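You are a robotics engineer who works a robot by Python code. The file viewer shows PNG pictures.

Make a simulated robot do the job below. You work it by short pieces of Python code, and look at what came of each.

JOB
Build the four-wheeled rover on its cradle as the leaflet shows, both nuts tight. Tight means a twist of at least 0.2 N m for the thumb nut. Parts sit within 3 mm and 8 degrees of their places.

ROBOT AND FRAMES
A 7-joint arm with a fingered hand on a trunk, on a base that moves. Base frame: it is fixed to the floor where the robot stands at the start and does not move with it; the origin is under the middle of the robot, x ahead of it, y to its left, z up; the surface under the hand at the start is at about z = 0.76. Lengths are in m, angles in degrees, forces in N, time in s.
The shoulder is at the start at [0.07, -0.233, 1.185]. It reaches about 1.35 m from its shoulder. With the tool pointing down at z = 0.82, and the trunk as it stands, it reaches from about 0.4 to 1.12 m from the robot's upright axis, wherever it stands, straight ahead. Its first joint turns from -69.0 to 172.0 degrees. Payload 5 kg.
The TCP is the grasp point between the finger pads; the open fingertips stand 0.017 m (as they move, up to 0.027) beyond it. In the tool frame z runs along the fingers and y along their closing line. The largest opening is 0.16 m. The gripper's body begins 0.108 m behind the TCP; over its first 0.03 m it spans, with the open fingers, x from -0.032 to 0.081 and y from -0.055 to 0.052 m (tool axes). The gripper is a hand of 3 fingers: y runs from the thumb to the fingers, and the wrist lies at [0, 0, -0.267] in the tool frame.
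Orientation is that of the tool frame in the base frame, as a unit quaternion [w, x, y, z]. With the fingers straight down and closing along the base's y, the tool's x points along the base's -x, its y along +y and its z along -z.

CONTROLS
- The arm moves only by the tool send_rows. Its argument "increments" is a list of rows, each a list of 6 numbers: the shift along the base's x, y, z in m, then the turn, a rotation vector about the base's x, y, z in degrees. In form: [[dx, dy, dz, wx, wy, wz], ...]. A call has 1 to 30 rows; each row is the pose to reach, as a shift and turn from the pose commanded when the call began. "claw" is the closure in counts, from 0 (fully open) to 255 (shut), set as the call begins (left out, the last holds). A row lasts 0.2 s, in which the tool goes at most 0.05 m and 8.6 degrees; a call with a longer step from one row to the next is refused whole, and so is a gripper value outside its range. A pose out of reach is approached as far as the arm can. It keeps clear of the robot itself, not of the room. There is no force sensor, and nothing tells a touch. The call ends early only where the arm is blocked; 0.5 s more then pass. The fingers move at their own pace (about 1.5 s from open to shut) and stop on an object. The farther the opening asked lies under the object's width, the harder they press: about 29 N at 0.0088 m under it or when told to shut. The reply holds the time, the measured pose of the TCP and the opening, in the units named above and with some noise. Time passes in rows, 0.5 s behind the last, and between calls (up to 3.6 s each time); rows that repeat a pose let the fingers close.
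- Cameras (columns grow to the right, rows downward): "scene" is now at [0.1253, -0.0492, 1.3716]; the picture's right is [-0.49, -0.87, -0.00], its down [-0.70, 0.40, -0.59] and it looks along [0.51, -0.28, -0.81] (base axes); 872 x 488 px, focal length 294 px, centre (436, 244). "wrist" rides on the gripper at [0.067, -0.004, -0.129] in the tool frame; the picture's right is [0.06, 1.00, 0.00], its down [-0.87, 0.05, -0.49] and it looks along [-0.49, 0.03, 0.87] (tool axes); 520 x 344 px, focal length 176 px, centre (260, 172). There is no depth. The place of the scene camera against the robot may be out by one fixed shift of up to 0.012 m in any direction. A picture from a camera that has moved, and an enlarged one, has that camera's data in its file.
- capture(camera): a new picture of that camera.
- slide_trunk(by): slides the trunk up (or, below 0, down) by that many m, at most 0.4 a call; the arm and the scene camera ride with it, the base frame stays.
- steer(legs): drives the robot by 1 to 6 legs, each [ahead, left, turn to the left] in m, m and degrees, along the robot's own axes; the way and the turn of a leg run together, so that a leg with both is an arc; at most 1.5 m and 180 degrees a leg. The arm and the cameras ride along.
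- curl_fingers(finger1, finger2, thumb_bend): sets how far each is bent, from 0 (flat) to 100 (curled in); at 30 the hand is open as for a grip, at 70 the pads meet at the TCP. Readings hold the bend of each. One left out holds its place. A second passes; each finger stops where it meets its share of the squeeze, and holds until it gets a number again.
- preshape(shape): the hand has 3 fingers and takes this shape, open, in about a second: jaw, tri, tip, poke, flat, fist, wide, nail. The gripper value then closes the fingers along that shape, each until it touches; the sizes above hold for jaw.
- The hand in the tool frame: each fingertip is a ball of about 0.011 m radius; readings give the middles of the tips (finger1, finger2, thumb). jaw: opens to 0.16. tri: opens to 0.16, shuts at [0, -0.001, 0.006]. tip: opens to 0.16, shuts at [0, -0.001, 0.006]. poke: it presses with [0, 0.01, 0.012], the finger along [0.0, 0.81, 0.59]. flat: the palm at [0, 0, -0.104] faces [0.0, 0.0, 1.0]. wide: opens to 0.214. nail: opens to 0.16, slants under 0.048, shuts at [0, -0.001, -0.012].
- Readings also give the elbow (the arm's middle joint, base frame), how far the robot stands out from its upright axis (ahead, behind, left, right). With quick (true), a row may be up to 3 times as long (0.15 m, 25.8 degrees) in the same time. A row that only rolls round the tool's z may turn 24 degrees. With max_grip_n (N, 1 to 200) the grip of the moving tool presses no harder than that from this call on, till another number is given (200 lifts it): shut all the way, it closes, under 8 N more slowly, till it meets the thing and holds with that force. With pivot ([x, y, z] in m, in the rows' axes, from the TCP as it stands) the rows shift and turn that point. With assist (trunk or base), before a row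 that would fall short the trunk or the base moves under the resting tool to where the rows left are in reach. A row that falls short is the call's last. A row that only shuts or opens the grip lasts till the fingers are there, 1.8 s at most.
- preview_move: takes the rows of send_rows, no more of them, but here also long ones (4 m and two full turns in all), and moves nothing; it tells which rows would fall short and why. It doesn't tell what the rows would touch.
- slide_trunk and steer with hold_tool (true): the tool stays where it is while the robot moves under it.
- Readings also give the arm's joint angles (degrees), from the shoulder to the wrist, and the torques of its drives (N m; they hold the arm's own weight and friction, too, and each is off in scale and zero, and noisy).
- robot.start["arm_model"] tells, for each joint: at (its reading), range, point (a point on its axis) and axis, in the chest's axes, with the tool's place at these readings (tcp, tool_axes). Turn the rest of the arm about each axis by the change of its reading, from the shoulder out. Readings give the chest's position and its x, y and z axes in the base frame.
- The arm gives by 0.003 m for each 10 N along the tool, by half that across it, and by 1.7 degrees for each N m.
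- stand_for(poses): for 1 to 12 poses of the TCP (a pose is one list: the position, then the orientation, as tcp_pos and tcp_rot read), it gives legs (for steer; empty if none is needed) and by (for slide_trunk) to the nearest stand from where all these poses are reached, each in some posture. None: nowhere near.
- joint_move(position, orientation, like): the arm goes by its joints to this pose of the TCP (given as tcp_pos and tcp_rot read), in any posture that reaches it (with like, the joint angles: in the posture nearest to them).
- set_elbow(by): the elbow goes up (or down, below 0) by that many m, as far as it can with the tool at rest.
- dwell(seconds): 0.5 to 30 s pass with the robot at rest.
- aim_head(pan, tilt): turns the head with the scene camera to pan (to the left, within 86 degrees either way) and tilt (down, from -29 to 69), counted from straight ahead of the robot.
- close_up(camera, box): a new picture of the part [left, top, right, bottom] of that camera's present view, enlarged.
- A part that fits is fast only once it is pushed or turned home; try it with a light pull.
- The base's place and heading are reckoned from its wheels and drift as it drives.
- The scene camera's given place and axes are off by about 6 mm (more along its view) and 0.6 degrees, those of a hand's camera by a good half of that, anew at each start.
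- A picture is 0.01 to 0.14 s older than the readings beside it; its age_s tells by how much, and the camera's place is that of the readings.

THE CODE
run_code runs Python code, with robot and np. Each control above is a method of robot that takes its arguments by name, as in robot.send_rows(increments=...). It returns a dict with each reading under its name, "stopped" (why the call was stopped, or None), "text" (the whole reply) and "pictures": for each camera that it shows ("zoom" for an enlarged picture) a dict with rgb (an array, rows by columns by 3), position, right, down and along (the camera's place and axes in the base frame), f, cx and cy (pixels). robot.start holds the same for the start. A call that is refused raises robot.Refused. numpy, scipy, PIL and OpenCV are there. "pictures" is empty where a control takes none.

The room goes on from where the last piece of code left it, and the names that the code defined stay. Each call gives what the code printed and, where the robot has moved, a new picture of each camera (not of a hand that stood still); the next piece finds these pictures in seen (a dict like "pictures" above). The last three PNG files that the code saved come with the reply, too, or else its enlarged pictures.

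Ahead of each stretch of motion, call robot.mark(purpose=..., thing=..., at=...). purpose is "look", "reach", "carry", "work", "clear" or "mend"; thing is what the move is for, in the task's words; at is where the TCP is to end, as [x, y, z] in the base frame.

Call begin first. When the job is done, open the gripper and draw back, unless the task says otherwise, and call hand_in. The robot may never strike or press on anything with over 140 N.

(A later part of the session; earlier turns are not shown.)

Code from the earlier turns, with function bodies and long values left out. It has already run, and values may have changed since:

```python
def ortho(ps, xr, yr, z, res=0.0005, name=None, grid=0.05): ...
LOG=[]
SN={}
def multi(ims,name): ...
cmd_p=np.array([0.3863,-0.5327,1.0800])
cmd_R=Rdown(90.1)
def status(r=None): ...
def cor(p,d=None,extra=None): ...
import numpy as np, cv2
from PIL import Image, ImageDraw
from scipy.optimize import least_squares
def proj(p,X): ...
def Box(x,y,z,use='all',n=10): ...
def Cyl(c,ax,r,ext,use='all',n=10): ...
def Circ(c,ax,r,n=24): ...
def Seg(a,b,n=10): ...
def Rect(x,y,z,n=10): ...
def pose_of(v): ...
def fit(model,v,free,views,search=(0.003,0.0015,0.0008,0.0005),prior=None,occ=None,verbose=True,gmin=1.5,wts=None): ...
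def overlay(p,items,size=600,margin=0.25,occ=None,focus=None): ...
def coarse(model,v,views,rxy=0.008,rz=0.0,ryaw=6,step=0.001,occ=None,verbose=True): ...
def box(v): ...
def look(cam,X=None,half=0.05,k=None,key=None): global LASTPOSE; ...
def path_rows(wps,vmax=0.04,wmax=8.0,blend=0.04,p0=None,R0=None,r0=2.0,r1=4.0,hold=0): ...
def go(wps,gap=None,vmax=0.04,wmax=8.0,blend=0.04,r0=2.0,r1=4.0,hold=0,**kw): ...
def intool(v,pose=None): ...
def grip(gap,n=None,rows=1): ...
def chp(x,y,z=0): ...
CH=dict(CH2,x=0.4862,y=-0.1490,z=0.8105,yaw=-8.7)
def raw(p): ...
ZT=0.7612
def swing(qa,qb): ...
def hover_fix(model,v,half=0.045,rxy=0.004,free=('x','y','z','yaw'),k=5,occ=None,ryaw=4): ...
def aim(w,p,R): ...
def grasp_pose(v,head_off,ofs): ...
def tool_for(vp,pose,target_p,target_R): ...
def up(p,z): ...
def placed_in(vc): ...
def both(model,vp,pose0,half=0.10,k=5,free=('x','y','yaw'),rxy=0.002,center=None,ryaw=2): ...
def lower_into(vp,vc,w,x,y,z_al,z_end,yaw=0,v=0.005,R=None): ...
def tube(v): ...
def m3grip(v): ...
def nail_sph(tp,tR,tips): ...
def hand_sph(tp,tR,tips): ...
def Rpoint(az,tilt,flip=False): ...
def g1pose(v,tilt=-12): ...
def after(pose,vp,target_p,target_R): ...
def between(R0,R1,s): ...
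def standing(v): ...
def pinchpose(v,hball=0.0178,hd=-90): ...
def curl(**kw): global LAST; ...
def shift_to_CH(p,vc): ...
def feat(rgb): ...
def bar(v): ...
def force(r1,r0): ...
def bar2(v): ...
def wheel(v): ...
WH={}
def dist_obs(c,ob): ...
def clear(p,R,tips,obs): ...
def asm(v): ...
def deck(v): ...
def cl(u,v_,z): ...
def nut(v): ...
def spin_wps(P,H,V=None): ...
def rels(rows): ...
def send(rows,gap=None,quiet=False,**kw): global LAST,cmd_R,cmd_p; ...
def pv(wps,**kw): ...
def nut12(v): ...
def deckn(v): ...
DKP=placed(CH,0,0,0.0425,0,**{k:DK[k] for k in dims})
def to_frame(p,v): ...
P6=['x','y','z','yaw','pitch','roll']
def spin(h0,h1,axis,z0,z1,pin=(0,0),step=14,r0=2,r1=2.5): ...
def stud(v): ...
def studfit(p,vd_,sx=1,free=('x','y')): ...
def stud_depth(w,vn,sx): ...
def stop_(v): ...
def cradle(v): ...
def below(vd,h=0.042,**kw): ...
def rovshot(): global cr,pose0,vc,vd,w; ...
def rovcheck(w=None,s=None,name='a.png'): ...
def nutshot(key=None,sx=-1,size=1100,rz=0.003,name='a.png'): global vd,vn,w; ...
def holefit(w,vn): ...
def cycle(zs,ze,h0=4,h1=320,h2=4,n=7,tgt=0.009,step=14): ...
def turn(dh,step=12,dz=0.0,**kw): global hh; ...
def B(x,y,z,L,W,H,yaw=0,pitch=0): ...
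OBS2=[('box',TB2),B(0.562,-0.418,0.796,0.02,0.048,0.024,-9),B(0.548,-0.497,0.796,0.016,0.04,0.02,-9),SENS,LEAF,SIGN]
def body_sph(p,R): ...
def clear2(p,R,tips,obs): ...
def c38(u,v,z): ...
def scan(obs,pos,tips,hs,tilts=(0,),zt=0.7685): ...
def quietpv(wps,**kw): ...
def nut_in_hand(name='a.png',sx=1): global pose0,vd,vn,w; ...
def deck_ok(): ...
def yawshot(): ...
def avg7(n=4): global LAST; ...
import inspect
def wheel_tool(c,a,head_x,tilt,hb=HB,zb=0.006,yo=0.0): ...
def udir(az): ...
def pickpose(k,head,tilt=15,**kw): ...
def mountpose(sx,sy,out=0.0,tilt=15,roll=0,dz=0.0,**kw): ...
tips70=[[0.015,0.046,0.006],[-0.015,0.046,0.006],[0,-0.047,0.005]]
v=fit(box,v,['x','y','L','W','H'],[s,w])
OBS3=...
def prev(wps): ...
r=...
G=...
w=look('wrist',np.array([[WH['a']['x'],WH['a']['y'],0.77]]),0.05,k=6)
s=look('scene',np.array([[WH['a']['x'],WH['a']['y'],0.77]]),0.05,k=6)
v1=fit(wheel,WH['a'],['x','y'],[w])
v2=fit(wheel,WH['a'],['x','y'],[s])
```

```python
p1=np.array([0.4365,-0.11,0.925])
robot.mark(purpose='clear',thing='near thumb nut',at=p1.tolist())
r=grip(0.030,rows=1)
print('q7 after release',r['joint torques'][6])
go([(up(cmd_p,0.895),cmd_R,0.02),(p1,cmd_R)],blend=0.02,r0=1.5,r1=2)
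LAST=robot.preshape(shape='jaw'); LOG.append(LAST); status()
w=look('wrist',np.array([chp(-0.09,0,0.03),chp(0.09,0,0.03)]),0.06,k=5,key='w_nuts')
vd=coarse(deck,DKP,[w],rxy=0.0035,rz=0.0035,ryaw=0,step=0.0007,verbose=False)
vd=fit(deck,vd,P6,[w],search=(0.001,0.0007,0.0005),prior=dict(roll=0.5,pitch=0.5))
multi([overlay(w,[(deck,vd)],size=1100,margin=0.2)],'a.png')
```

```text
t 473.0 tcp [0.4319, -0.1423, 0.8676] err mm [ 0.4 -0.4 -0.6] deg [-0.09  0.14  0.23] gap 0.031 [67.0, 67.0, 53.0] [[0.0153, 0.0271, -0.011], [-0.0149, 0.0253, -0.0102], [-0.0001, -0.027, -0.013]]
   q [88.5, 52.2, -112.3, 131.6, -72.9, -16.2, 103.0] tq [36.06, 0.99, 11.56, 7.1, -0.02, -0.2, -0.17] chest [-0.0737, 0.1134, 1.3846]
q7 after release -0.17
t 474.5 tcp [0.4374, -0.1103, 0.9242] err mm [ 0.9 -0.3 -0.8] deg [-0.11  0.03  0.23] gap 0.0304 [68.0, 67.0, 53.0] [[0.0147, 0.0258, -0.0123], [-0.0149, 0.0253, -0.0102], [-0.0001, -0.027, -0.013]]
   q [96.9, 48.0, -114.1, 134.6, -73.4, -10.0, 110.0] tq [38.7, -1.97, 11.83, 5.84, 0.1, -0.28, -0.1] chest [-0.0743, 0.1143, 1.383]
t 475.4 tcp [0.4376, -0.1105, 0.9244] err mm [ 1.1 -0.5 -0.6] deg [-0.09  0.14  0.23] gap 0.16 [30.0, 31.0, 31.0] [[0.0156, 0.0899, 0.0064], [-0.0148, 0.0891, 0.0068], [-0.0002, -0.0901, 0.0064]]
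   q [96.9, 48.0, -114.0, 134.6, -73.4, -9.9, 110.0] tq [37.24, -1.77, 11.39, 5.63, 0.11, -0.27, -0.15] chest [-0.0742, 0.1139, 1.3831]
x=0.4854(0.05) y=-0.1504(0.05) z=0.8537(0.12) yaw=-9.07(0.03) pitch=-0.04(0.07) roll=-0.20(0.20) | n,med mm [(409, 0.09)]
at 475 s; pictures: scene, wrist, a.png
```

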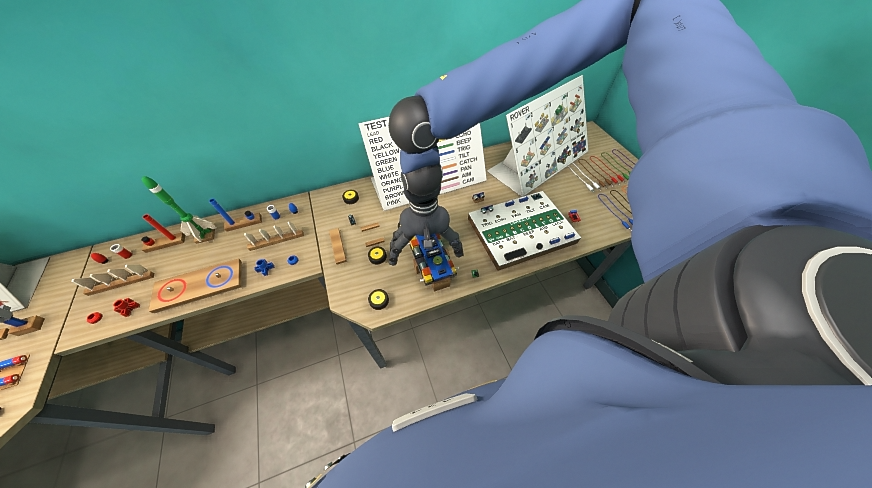

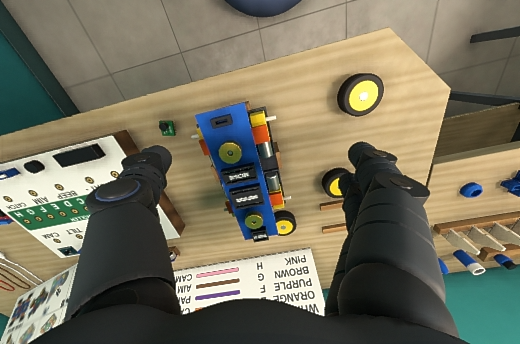

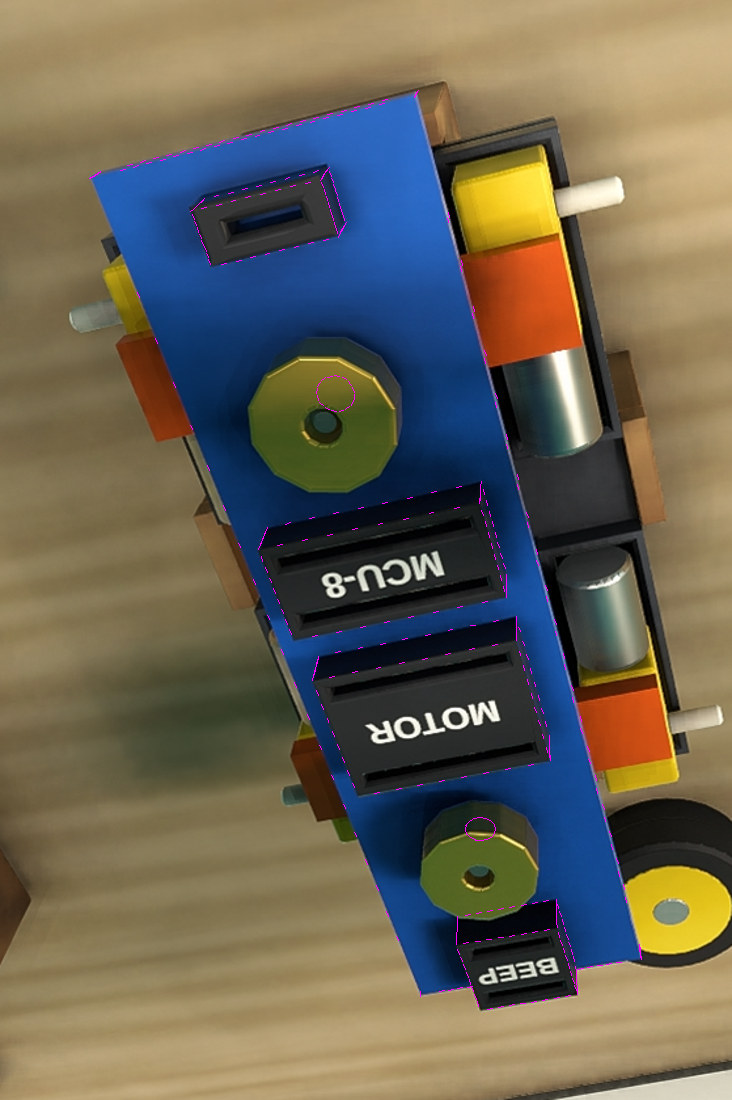

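```python
TILT=16; HB=0.0186
def pickpose(k,head,tilt=None,**kw): return wheel_tool([WH[k]['x'],WH[k]['y'],ZT],[0,0,-1],udir(head+90),TILT if tilt is None else tilt,hb=HB,**kw)
pp,Rp=pickpose('a',62,yo=-0.0015)
print(pp)
robot.mark(purpose='reach',thing='wheel',at=pp.tolist())
ph=pp+[0,0,0.032]
r=go([(np.array([0.448,0.01,0.895]),between(cmd_R,Rp,0.7)),(ph,Rp)],gap=0.082,blend=0.05,max_grip_n=22)
X=np.array([[WH['a']['x'],WH['a']['y'],0.772]])
w=look('wrist',X,0.07,k=6,key='wa1'); 
v1=coarse(wheel,WH['a'],[w],rxy=0.004,ryaw=0)
v1=fit(wheel,v1,['x','y'],[w]); v2=fit(wheel,v1,['x','y','z'],[w]); v3=fit(wheel,v1,['x','y','r','H','rh','rc'],[w])
multi([overlay(w,[(wheel,v1)],size=1000,margin=0.6)],'a.png')
```

```text
[0.4539 0.0484 0.7856]
t 477.5 tcp [0.4533, 0.0471, 0.8175] err mm [-0.6 -1.3 -0.1] deg [ 0.16 -0.03  0.2 ] gap 0.0822 [50.0, 50.0, 49.0] [[0.0144, 0.0512, 0.0062], [-0.0152, 0.0506, 0.0064], [-0.0001, -0.0548, 0.0046]]
   q [89.1, 15.5, -125.2, 125.4, -73.1, -32.0, 138.2] tq [44.69, 0.66, 10.26, 8.27, -0.48, -0.66, -0.13] chest [-0.0728, 0.1174, 1.4043]
coarse [0. 0. 0.] 0 5.11
x=0.4552(0.06) y=0.0456(0.05) | n,med mm [(95, 0.12)]
x=0.4559(0.15) y=0.0452(0.08) z=0.7594(0.32) | n,med mm [(105, 0.12)]
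x=0.4548(0.15) y=0.0458(0.09) r=0.0284(0.08) H=0.0226(0.24) rh=0.0197(0.08) rc=0.0056(0.15) | n,med mm [(105, 0.09)]
at 478 s; pictures: scene, wrist, a.png
```

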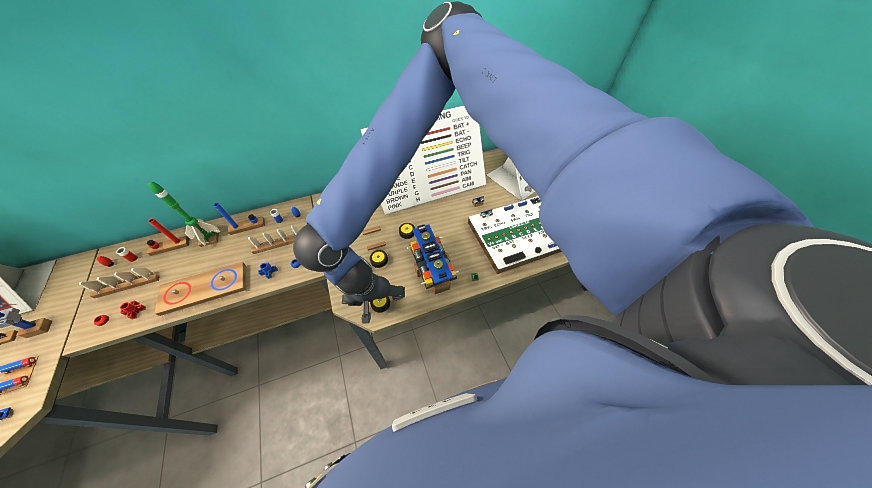

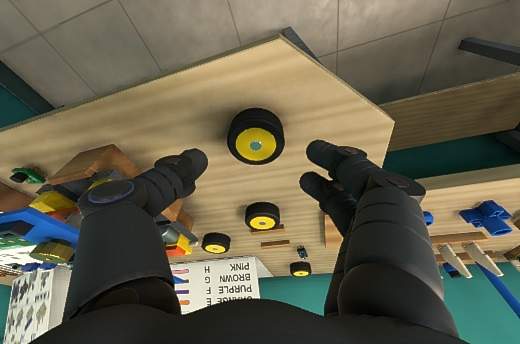

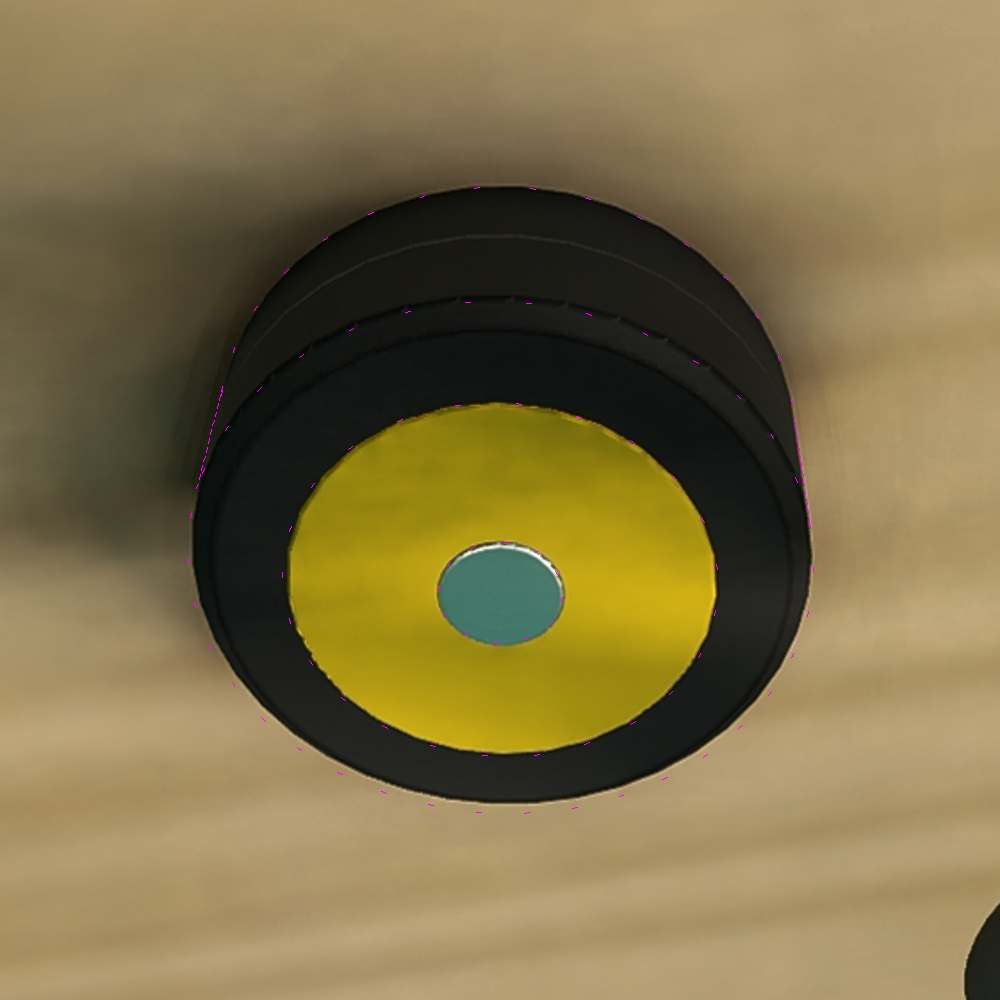

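```python
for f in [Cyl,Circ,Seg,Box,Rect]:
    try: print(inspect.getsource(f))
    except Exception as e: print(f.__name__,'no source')
print(Cyl((0,0,0),2,0.02,(0,0.01))); print(Circ((0,0,0),2,0.02,4)); print(Seg((0,0,0),(1,0,0),3))
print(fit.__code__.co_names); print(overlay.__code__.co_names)
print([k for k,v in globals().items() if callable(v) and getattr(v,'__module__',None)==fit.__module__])
```

```text
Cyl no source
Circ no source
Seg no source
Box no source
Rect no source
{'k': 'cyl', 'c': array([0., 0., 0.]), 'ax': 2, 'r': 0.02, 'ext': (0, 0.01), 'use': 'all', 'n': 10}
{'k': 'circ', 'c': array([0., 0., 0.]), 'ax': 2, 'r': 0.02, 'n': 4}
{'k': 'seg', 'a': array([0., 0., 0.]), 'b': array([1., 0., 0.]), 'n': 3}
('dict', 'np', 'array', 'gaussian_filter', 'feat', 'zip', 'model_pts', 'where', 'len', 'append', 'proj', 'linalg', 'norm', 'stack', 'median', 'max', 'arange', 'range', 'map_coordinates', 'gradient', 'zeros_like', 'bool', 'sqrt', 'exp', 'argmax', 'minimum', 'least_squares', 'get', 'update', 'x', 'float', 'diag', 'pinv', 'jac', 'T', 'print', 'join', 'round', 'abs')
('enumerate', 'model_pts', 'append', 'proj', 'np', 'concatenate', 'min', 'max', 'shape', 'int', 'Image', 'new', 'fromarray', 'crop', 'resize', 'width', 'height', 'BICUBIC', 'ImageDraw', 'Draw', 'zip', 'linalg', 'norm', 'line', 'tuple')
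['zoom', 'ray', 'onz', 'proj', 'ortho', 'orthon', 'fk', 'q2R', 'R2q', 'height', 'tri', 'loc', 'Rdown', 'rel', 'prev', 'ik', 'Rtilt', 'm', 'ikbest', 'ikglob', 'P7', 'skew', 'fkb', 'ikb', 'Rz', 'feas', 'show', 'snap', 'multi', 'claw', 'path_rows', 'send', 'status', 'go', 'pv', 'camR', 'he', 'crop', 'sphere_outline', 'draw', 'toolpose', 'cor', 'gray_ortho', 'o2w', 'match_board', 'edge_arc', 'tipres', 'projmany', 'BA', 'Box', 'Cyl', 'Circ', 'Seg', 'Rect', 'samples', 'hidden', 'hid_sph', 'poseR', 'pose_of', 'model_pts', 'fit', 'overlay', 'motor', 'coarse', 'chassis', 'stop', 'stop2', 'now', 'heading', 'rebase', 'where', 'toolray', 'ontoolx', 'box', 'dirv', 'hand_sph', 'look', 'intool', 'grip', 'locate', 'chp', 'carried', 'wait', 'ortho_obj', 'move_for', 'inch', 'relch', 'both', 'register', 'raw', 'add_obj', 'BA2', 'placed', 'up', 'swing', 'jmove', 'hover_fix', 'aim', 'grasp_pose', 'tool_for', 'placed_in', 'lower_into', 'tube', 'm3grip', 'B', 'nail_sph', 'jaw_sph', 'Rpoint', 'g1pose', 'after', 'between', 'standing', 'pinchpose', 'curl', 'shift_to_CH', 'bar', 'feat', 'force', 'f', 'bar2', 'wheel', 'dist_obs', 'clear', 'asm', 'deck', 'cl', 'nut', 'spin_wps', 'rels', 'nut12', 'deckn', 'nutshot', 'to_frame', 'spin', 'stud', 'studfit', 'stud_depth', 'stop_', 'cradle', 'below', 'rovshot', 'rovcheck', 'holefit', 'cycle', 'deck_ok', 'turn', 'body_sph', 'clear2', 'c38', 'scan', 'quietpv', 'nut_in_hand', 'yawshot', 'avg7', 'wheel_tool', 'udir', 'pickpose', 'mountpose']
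at 478 s; pictures: none, as the robot has not moved
```

```python
from scipy.ndimage import gaussian_filter, map_coordinates
def wheel_pts(v,view,n=72):
    p,R=pose_of(v); c=R.T@(np.array(view['position'])-p); r,H,b=v['r'],v['H'],v['b']
    ph=np.linspace(0,2*np.pi,n,endpoint=False); out=[];T=[];ok=[];kind=[]
    def ring(rho,z,ph): return np.stack([rho*np.cos(ph),rho*np.sin(ph),z+0*ph],1)
    def sil(ph,zc):
        C=ring(r-b,zc,ph); d=c-C; a=d[:,0]*np.cos(ph)+d[:,1]*np.sin(ph); h=d[:,2]; L=np.hypot(a,h); th=np.arctan2(h,a); dl=np.arccos(b/L)
        al=np.stack([th+dl,th-dl],1); al=(al+np.pi)%(2*np.pi)-np.pi; lo,hi=(0,np.pi/2) if zc>H/2 else (-np.pi/2,0)
        dist=np.maximum(lo-al,al-hi); i=dist.argmin(1); al=al[np.arange(len(ph)),i]; good=dist.min(1)<=0
        return ring(r-b+b*np.cos(al),zc+b*np.sin(al),ph),good
    for zc in (H-b,b):
        P,g=sil(ph,zc); P2,_=sil(ph+1e-3,zc); out.append(P);T.append(P2-P);ok.append(g);kind+=[0]*n
    if 1:
        for rho,z,m,kk in ((v['rh'],H+v['dh'],n,1),(v['rc'],H+v['dc'],n//3,2)):
            q=np.linspace(0,2*np.pi,m,endpoint=False); P=ring(rho,z,q); out.append(P);T.append(ring(rho,z,q+1e-3)-P); kind+=[kk]*m
            g=np.full(m,c[2]>H+0.01)
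            if kk==2: g&=(np.cos(q)*c[0]+np.sin(q)*c[1])<0.3*np.hypot(c[0],c[1])
            ok.append(g)
        q=ph; P=ring(r,H/2,q); out.append(P);T.append(ring(r,H/2,q+1e-3)-P); kind+=[3]*n; ok.append(np.zeros(n,bool))
    a0=np.arctan2(c[1],c[0]); dd=np.hypot(c[0],c[1]); da=np.arccos(min(1,r/max(dd,1e-6)))
    for sg in(-1,1):
        zz=np.linspace(b+0.001,H-b-0.001,6); P=np.stack([r*np.cos(a0+sg*da)+0*zz,r*np.sin(a0+sg*da)+0*zz,zz],1); out.append(P);T.append(np.tile([0,0,1e-4],(6,1)));ok.append(np.full(6,dd>r*1.05));kind+=[0]*6
    P=np.concatenate(out)@R.T+p; T=np.concatenate(T)@R.T; T/=np.linalg.norm(T,axis=1)[:,None]+1e-12
    return P,T,np.concatenate(ok)
def hid_by(view,P,pad=0.001):
    c=np.array(view['position']); h=np.zeros(len(P),bool)
    for s_,rr in view.get('sph',[]):
        d=P-c; L=np.linalg.norm(d,axis=1); d=d/L[:,None]; t=d@(s_-c); h|=(np.linalg.norm(c+d*t[:,None]-s_,axis=1)<rr+pad)&(t<L+0.01)
    return h
def edges(view,P,T,ok,sr,gmin=2.0):
    if '_g' not in view: view['_g']=[gaussian_filter(view['rgb'][...,i].astype(np.float32),0.8) for i in range(3)]
    uv=proj(view,P); t=proj(view,P+T*1e-4)-uv; t/=np.linalg.norm(t,axis=1)[:,None]+1e-12; nrm=np.stack([-t[:,1],t[:,0]],1)
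    dep=(P-np.array(view['position']))@np.array(view['along']); sc=view['f']/np.abs(dep); S=max(2.5,sr*np.median(sc)); ss=np.arange(-S-1,S+1.01,0.25)
    Hh,Ww=view['rgb'].shape[:2]; ok=ok&(uv[:,0]>S+2)&(uv[:,0]<Ww-S-3)&(uv[:,1]>S+2)&(uv[:,1]<Hh-S-3)&~hid_by(view,P)
    g=0
    for ch in view['_g']:
        pr=sum(map_coordinates(ch,[(uv[:,1,None]+nrm[:,1,None]*ss+t[:,1,None]*k-0.5),(uv[:,0,None]+nrm[:,0,None]*ss+t[:,0,None]*k-0.5)],order=1,mode='nearest') for k in(-1.5,0,1.5))/3
        g=g+(np.gradient(pr,axis=1)/0.25)**2
    g=gaussian_filter(np.sqrt(g/3),(0,2)); gw=g*np.exp(-0.5*(ss/(S*1.2))**2); gw[:,:4]=0; gw[:,-4:]=0; i=gw.argmax(1); k=np.arange(len(P))
    for _ in range(3): i=np.clip(i+np.sign(np.where(g[k,np.minimum(i+1,len(ss)-1)]>g[k,i],1,0)-np.where(g[k,i-1]>g[k,i],1,0)),1,len(ss)-2)
    a,b_,c=g[k,i-1],g[k,i],g[k,i+1]; off=ss[i]+0.25*np.clip(0.5*(a-c)/(a-2*b_+c-1e-9),-1,1)
    ok=ok&(b_>gmin)&(b_>=a)&(b_>=c)&(np.abs(off)<S)
    return ok,uv+nrm*off[:,None],nrm,sc,np.minimum(1,b_/8)
ANG=('yaw','pitch','roll')
def fit2(fun,v,free,views,search=(0.0015,0.0008,0.0005),prior=None,verbose=True,shift=None):
    """shift: sigma of a free shift of each view (m)"""
    v=dict(v); v0=dict(v); sca=np.array([1.0 if k in ANG else 1e-3 for k in free]); sh=np.zeros((len(views),3))
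    for sr in search:
        E=[]
        for vw,s_ in zip(views,sh):
            vv=dict(v,x=v['x']+s_[0],y=v['y']+s_[1],z=v['z']+s_[2]); E.append(edges(vw,*fun(vv,vw),sr))
        def res(x,full=True):
            u=dict(v); u.update({k:x[i]*sca[i] for i,k in enumerate(free)}); o=[]; S_=x[len(free):].reshape(-1,3)*1e-3 if shift else sh
            for vw,e,s_ in zip(views,E,S_):
                P=fun(dict(u,x=u['x']+s_[0],y=u['y']+s_[1],z=u['z']+s_[2]),vw)[0][e[0]]; d=((proj(vw,P)-e[1][e[0]])*e[2][e[0]]).sum(1) if len(P) else np.zeros(0)
                o.append(d*e[4][e[0]]/0.5 if full else d/e[3][e[0]]*1000)
            if not full: return o
            o=[np.sign(d)*np.sqrt(np.log1p(d**2)) for d in o]
            if prior: o.append(np.array([(u[k]-v0[k])/sg for k,sg in prior.items()]))
            if shift: o.append(S_.ravel()/shift)
            return np.concatenate(o)
        x0=np.array([v[k] for k in free])/sca
        if shift: x0=np.r_[x0,sh.ravel()*1e3]
        x00=x0.copy(); so=least_squares(lambda y:res(x00+y),np.zeros(len(x0)),diff_step=None,x_scale=1.0,jac=lambda y:np.stack([(res(x00+y+d)-res(x00+y-d))/2e-3 for d in np.eye(len(y))*1e-3],1),max_nfev=15); x=x00+so.x
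        v.update({k:float(x[i]*sca[i]) for i,k in enumerate(free)})
        if shift: sh=x[len(free):].reshape(-1,3)*1e-3
    if verbose:
        sd=np.sqrt(np.diag(np.linalg.pinv(so.jac.T@so.jac)))
        print(' '.join(f"{k}={v[k]:.{2 if k in ANG else 5}f}({sd[i]:.2f})" for i,k in enumerate(free)),'|',[(len(d),round(float(np.median(np.abs(d))),3)) if len(d) else 0 for d in res(x,False)], (sh*1000).round(1).tolist() if shift else '')
    return v
def over2(view,items,size=800,margin=0.15):
    A=[(proj(view,f(v,view)[0]),proj(view,f(v,view)[0]+f(v,view)[1]*1e-4),f(v,view)[2]&~hid_by(view,f(v,view)[0])) for f,v in items]
    al=np.concatenate([a[0][a[2]] for a in A]); lo,hi=al.min(0),al.max(0); m=(hi-lo).max()*margin; bx=[int(lo[0]-m),int(lo[1]-m),int(hi[0]+m),int(hi[1]+m)]
    k=size/max(bx[2]-bx[0],bx[3]-bx[1]); im=Image.fromarray(view['rgb']).crop(bx); im=im.resize((int(im.width*k),int(im.height*k)),Image.BICUBIC); d=ImageDraw.Draw(im)
    for (uv,uv2,ok),col in zip(A,[(255,0,255),(0,255,255),(255,60,0),(0,255,0)]*3):
        t=uv2-uv; t/=np.linalg.norm(t,axis=1)[:,None]+1e-12
        for a,tt in zip((uv[ok]-bx[:2])*k,t[ok]): d.line([tuple(a-tt*3),tuple(a+tt*3)],fill=col)
    return im
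WM=dict(WH['a'],x=0.4552,y=0.0456,r=0.0286,H=0.0226,b=0.002,rh=0.0198,rc=0.0056,dh=0.0,dc=0.0008)
wa=fit2(wheel_pts,WM,['x','y','r','H','b','rh','rc','dh','dc'],[w,s],shift=0.0007,prior=dict(dh=0.0003))
print(type(overlay(w,[(wheel,v1)])))
multi([over2(w,[(wheel_pts,wa)],800),over2(s,[(wheel_pts,wa)],600)],'a.png')
```

```text
x=0.45519(0.54) y=0.04584(0.50) r=0.02880(0.04) H=0.02200(0.44) b=0.00163(0.33) rh=0.01984(0.03) rc=0.00589(0.04) dh=0.00106(0.21) dc=0.00152(0.22) | [(167, 0.029), (170, 0.035)] [[0.6, -0.6, -1.7], [-0.6, 0.6, 0.1]]
<class 'PIL.Image.Image'>
at 478 s; pictures: a.png
```

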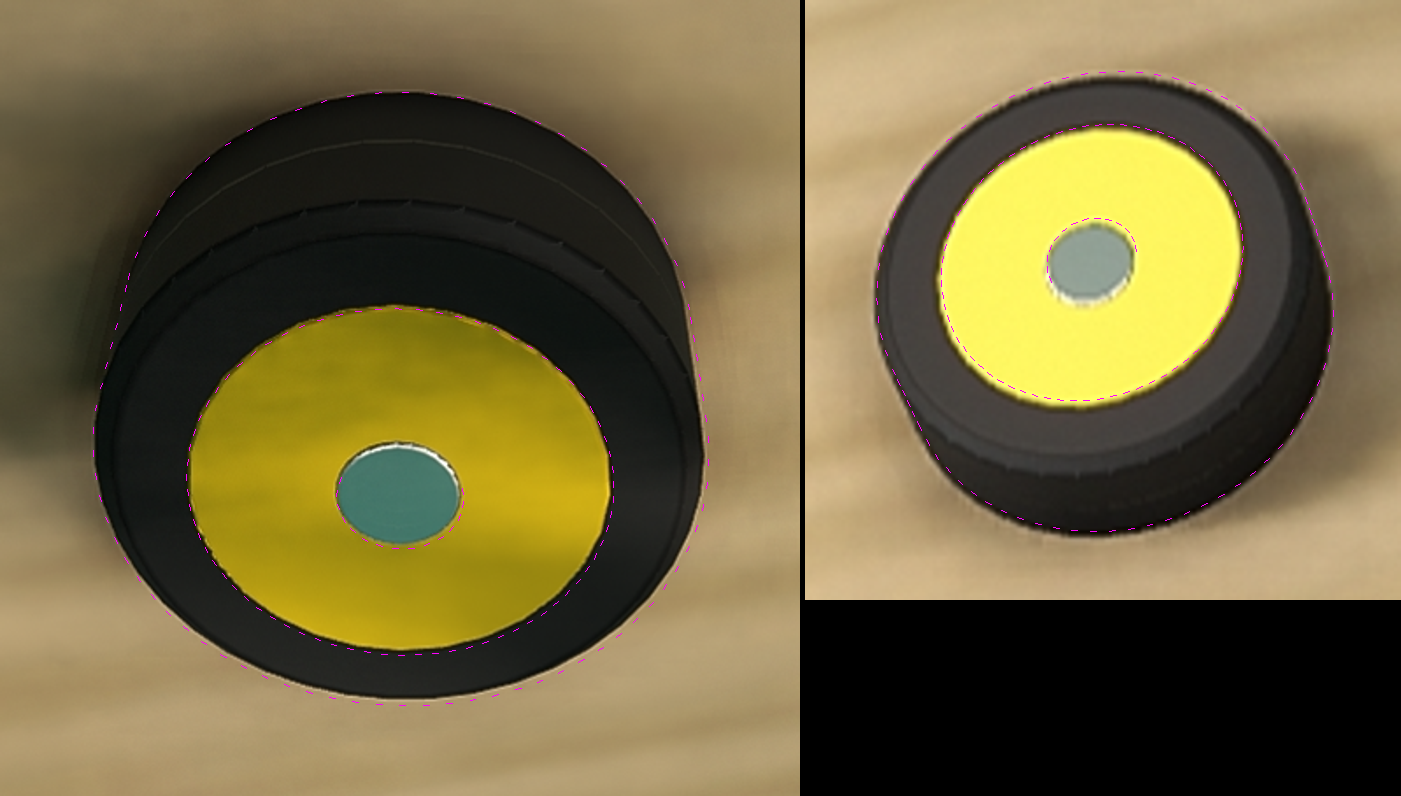

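```python
WM=dict(wa,r=0.0287,H=0.0219,rh=0.01977,rc=0.00587,b=0.0016)
rowsW=[]
for key,p_ in SN.items():
    try: vw=cor(p_)
    except Exception as e: continue
    if 'rgb' not in vw: continue
    for k in 'abcd':
        v=dict(WM,x=WH[k]['x'],y=WH[k]['y'],z=0.7605); c=np.array([[v['x'],v['y'],0.772]]); dep=(c[0]-vw['position'])@vw['along']
        if dep<0.05: continue
        P,T,ok=wheel_pts(v,vw); uv=proj(vw,P[ok]); Hh,Ww=vw['rgb'].shape[:2]
        if uv.min()<8 or uv[:,0].max()>Ww-8 or uv[:,1].max()>Hh-8 or hid_by(vw,P[ok]).mean()>0.3: continue
        d=np.linalg.norm(c[0]-vw['position'])
        if d>0.45 and vw['cam']=='wrist' or vw['cam']=='scene': continue
        try:
            u=fit2(wheel_pts,v,['x','y'],[vw],search=(0.003,0.002),verbose=False); u=fit2(wheel_pts,u,['x','y','z'],[vw],search=(0.0015,0.001,0.0006),verbose=False)
            e=edges(vw,*wheel_pts(u,vw),0.0005); dd=((proj(vw,wheel_pts(u,vw)[0])-e[1])*e[2]).sum(1)[e[0]]
            rowsW.append((key,k,np.array(vw['position']),np.array([u['x'],u['y'],u['z']]),e[0].sum(),np.median(np.abs(dd)),vw['f']))
            print(key,k,round(d,3),((rowsW[-1][3]-[v['x'],v['y'],0.7605])*1000).round(1),e[0].sum(),round(float(np.median(np.abs(dd))),2),round(vw['f']),((rowsW[-1][3]-vw['position'])).round(2))
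        except Exception as ex: print(key,k,ex)
        vw.pop('_g',None)
multi([over2(w,[(wheel_pts,fit2(wheel_pts,WM,['x','y','z'],[w]))],600)],'a.png')
```

```text
w7 a 0.366 [ 1.3 -0.6  0.3] 170 0.07 529 [ 0.04  0.29 -0.23]
w11 b 0.422 [ 1.4 -3.   0.3] 168 0.12 706 [ 0.12  0.32 -0.25]
w13 c 0.217 [ 1.3 -0.   0.6] 170 0.19 706 [ 0.02 -0.14 -0.18]
w13 d 0.305 [ 0.6 -0.9  0.6] 170 0.23 706 [ 0.26 -0.02 -0.18]
w29 c 0.343 [ 0.4 -0.9  0.8] 32 0.15 1058 [ 0.24 -0.   -0.26]
w30 c 0.327 [-0.3 -1.2 -0.2] 62 0.2 1058 [ 0.24 -0.   -0.23]
w35 c 0.346 [-0.8 -1.1 -0.4] 170 0.16 1058 [ 0.23 -0.07 -0.26]
w36 c 0.401 [ 0.8 -1.1  0.2] 123 0.16 1058 [ 0.26 -0.01 -0.32]
w37 c 0.334 [ 6.5  2.8 -6.9] 42 1.07 1058 [ 0.24  0.07 -0.24]
w_nuts c 0.407 [-0.7 -1.8  0.1] 127 0.16 882 [ 0.29 -0.06 -0.29]
wa1 a 0.185 [ 0.8 -0.8 -0.5] 167 0.17 1058 [ 0.09 -0.05 -0.16]
x=0.45549(0.03) y=0.04545(0.02) z=0.76005(0.05) | [(167, 0.029)]
at 478 s; pictures: a.png
```

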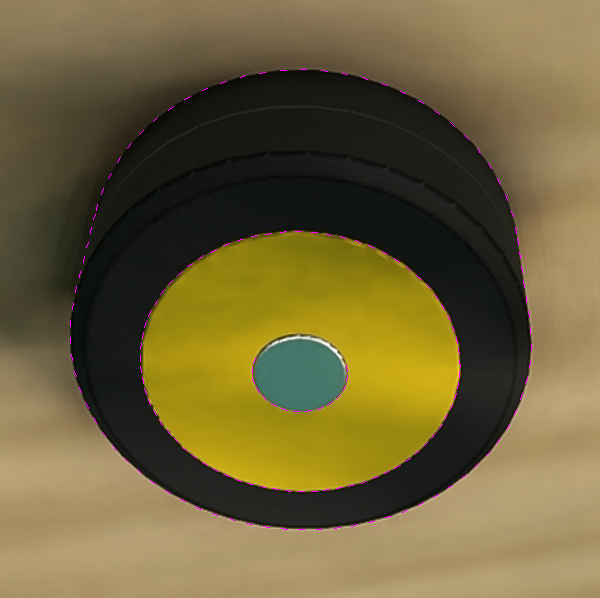

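```python
def wfit(w,v,free=('x','y','z'),verbose=True,search=(0.002,0.001,0.0005),**kw): return fit2(wheel_pts,v,list(free),[w],search=search,verbose=verbose,**kw)
def pick_cmd(v,w,head,tilt=None,hb=None):
    pt,Rt=wheel_tool([v['x'],v['y'],v['z']],[0,0,-1],udir(head+90),TILT if tilt is None else tilt,hb=HB if hb is None else hb,yo=0.0003)
    return cmd_p+(pt-w['tool'][0]),Rt
va=wfit(w,WM)
pp,Rp=pick_cmd(va,w,62); print(pp)
go([(pp+[0,0,0.012],Rp,0.02),(pp,Rp,0.01)],gap=0.074,r0=1.5,r1=2,blend=0.01)
w=look('wrist',np.array([[va['x'],va['y'],0.772]]),0.06,k=6,key='wa2'); va2=wfit(w,va)
def wheel_in_tool(v,w):
    p,R=intool(v,w['tool']); a=-R[:,2]; c=p-a*HB
    print('pinch centre in tool mm',(c*1000).round(2),'axis tilt (about y, about x)',np.degrees([np.arctan2(a[0],a[2]),np.arcsin(a[1])]).round(2)); return p,R
wheel_in_tool(va2,w)
multi([over2(w,[(wheel_pts,va2)],1000,0.5)],'a.png')
```

```text
x=0.45549(0.03) y=0.04545(0.02) z=0.76005(0.05) | [(167, 0.029)] 
[0.454  0.0459 0.7842]
t 478.7 tcp [0.4536, 0.0476, 0.7841] err mm [-0.4  1.7 -0.1] deg [ 0.16 -0.03  0.2 ] gap 0.0731 [52.0, 52.0, 52.0] [[0.0143, 0.0465, 0.0063], [-0.0143, 0.0473, 0.0061], [0.0003, -0.0478, 0.0041]]
   q [86.1, 15.7, -126.3, 122.7, -71.5, -34.5, 135.8] tq [44.82, 0.93, 10.28, 8.73, -0.5, -0.68, -0.19] chest [-0.0727, 0.1174, 1.4043]
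x=0.45659(0.03) y=0.04610(0.02) z=0.75958(0.03) | [(166, 0.032)] 
pinch centre in tool mm [-0.   -0.28  6.2 ] axis tilt (about y, about x) [16.04 -0.24]
at 479 s; pictures: scene, wrist, a.png
```

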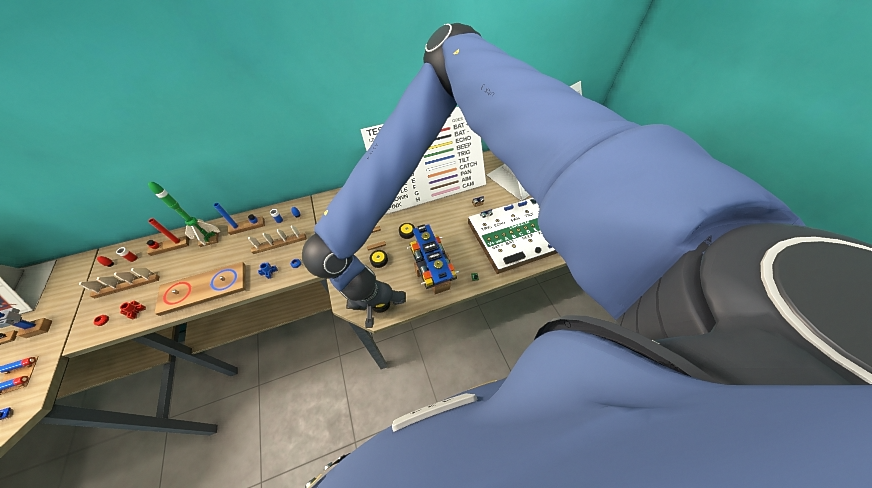

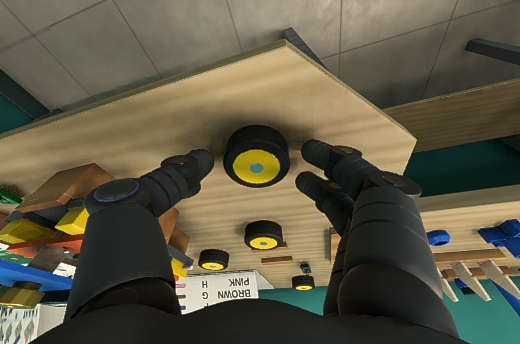

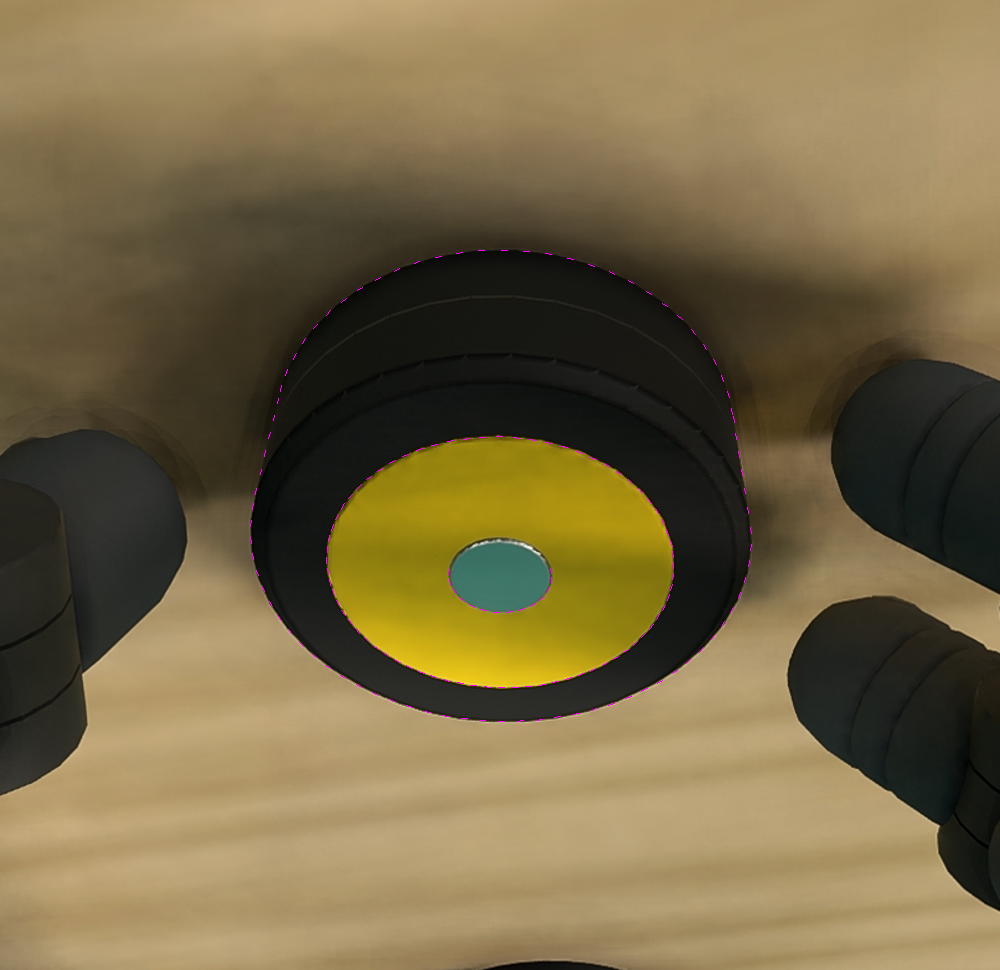

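```python
r=grip(0.043,20,rows=2)
PW=['x','y','z','pitch','roll']
w=look('wrist',np.array([[va['x'],va['y'],0.772]]),0.06,k=6,key='wa3'); va3=wfit(w,va2,PW)
wheel_in_tool(va3,w)
multi([over2(w,[(wheel_pts,va3)],1000,0.5)],'a.png')
```

```text
t 479.8 tcp [0.4535, 0.0474, 0.7843] err mm [-0.5  1.5  0.1] deg [ 0.16 -0.03  0.2 ] gap 0.0496 [58.0, 58.0, 58.0] [[0.0151, 0.0354, 0.0056], [-0.0152, 0.0344, 0.0058], [0.0005, -0.0352, 0.0041]]
   q [86.1, 15.7, -126.3, 122.7, -71.5, -34.6, 135.7] tq [44.78, -0.2, 10.63, 8.95, -0.54, -0.55, -0.18] chest [-0.0728, 0.1174, 1.4043]
x=0.45709(0.05) y=0.04784(0.04) z=0.76052(0.05) pitch=0.95(0.06) roll=-1.19(0.07) | [(140, 0.035)] 
pinch centre in tool mm [0.09 2.2  5.41] axis tilt (about y, about x) [16.3  -1.76]
at 480 s; pictures: scene, wrist, a.png
```

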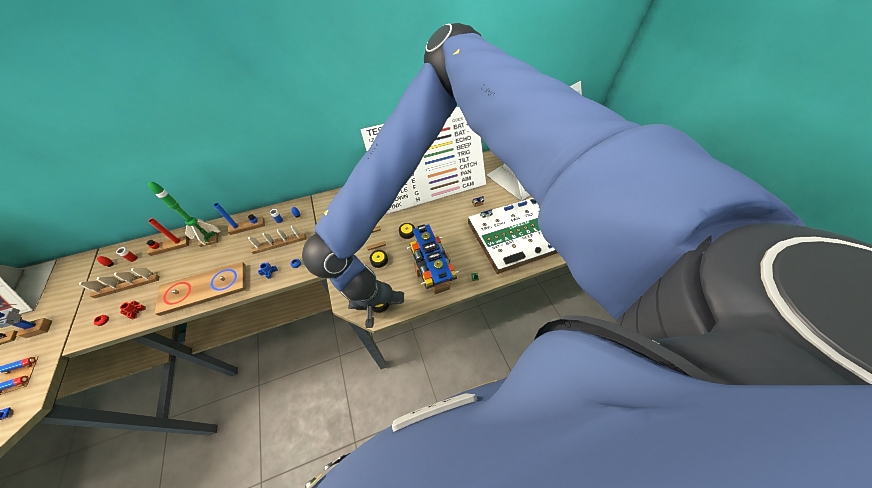

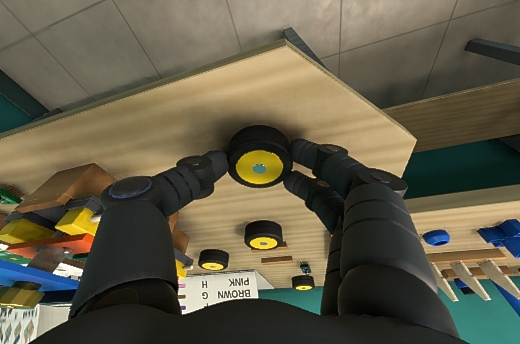

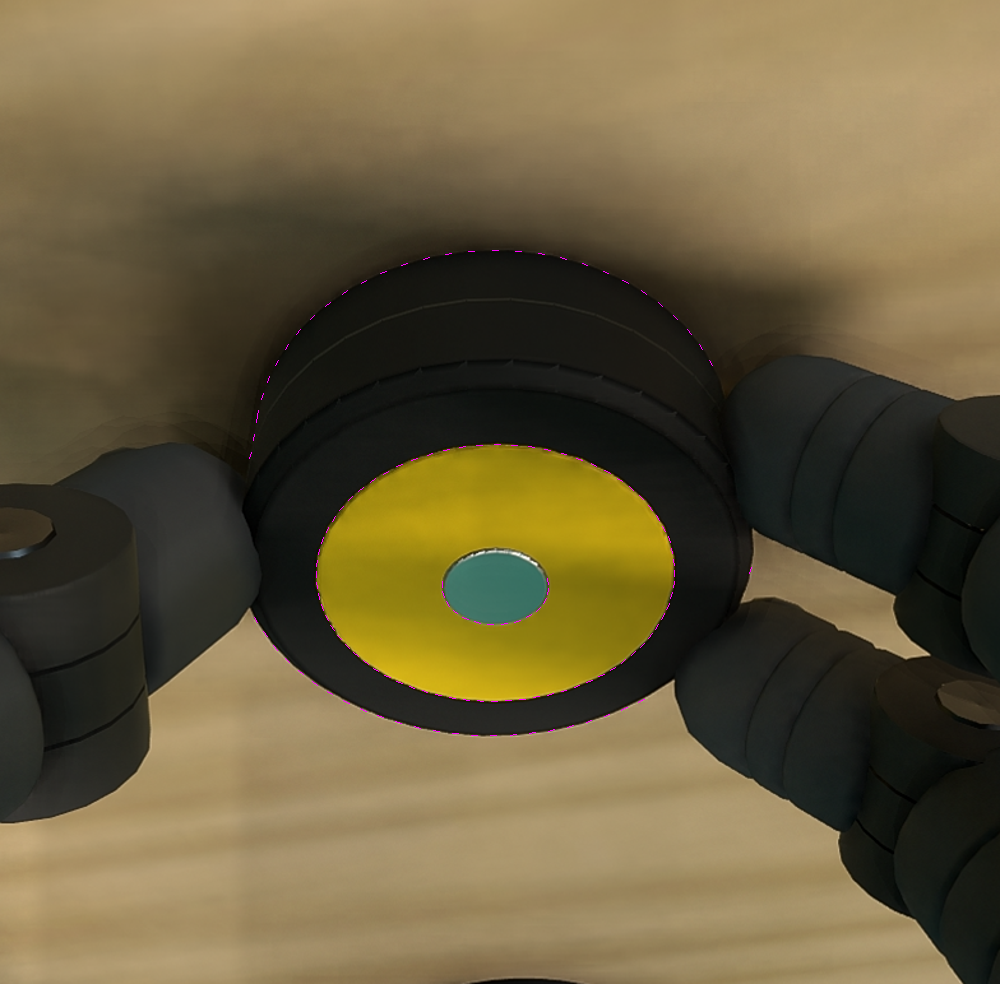

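```python
XR=np.array([chp(a,b,c) for a in(-0.1,0.1) for b in(-0.06,0.06) for c in(0,0.05)])
w=look('wrist',XR,0.01,k=6,key='w_left'); s=look('scene',XR,0.01,k=6,key='s_nuts')
print(SN.keys())
def shaft(v): return [Cyl((0,0,0),1,v['r'],(min(-v['s']*0.0008,-v['s']*0.011),max(-v['s']*0.0008,-v['s']*0.011)),n=8)]
SH={(sx,sy):dict(zip('xyz',chp(sx*0.068,sy*0.059,0.004)),yaw=CH['yaw'],pitch=0,roll=0,r=0.0026,s=sy) for sx in(-1,1) for sy in(-1,1)}
multi([overlay(w,[(deck,DKP)]+[(shaft,v) for v in SH.values()],size=1000,margin=0.05),overlay(s,[(deck,DKP)]+[(shaft,v) for v in SH.values()],size=700,margin=0.05)],'a.png')
```

```text
dict_keys(['s1', 'w1', 'w2', 's2', 'w2z', 'w3', 'w3b', 's3', 'w4', 's4', 'w4f', 'w5', 'w6', 's6', 'w7', 's7', 'w7z', 'w8z', 's9', 's10', 'w10', 's11', 'w11', 'w12', 'w13', 'w14', 'w15', 's15', 's15c', 'w16', 's17', 'w18', 'w19', 's20', 's21', 'w22', 's22', 's23', 's24', 'w25', 'w26', 's26', 's27', 'w28', 'w29', 's29', 'w30', 'w31', 's31', 's32', 'w33', 's33', 'w34', 'w35', 's35', 'w36', 's36', 'w37', 's38', 'w39', 'w_nuts', 'wa1', 'wa2', 'wa3', 'w_left', 's_nuts'])
at 480 s; pictures: a.png
```

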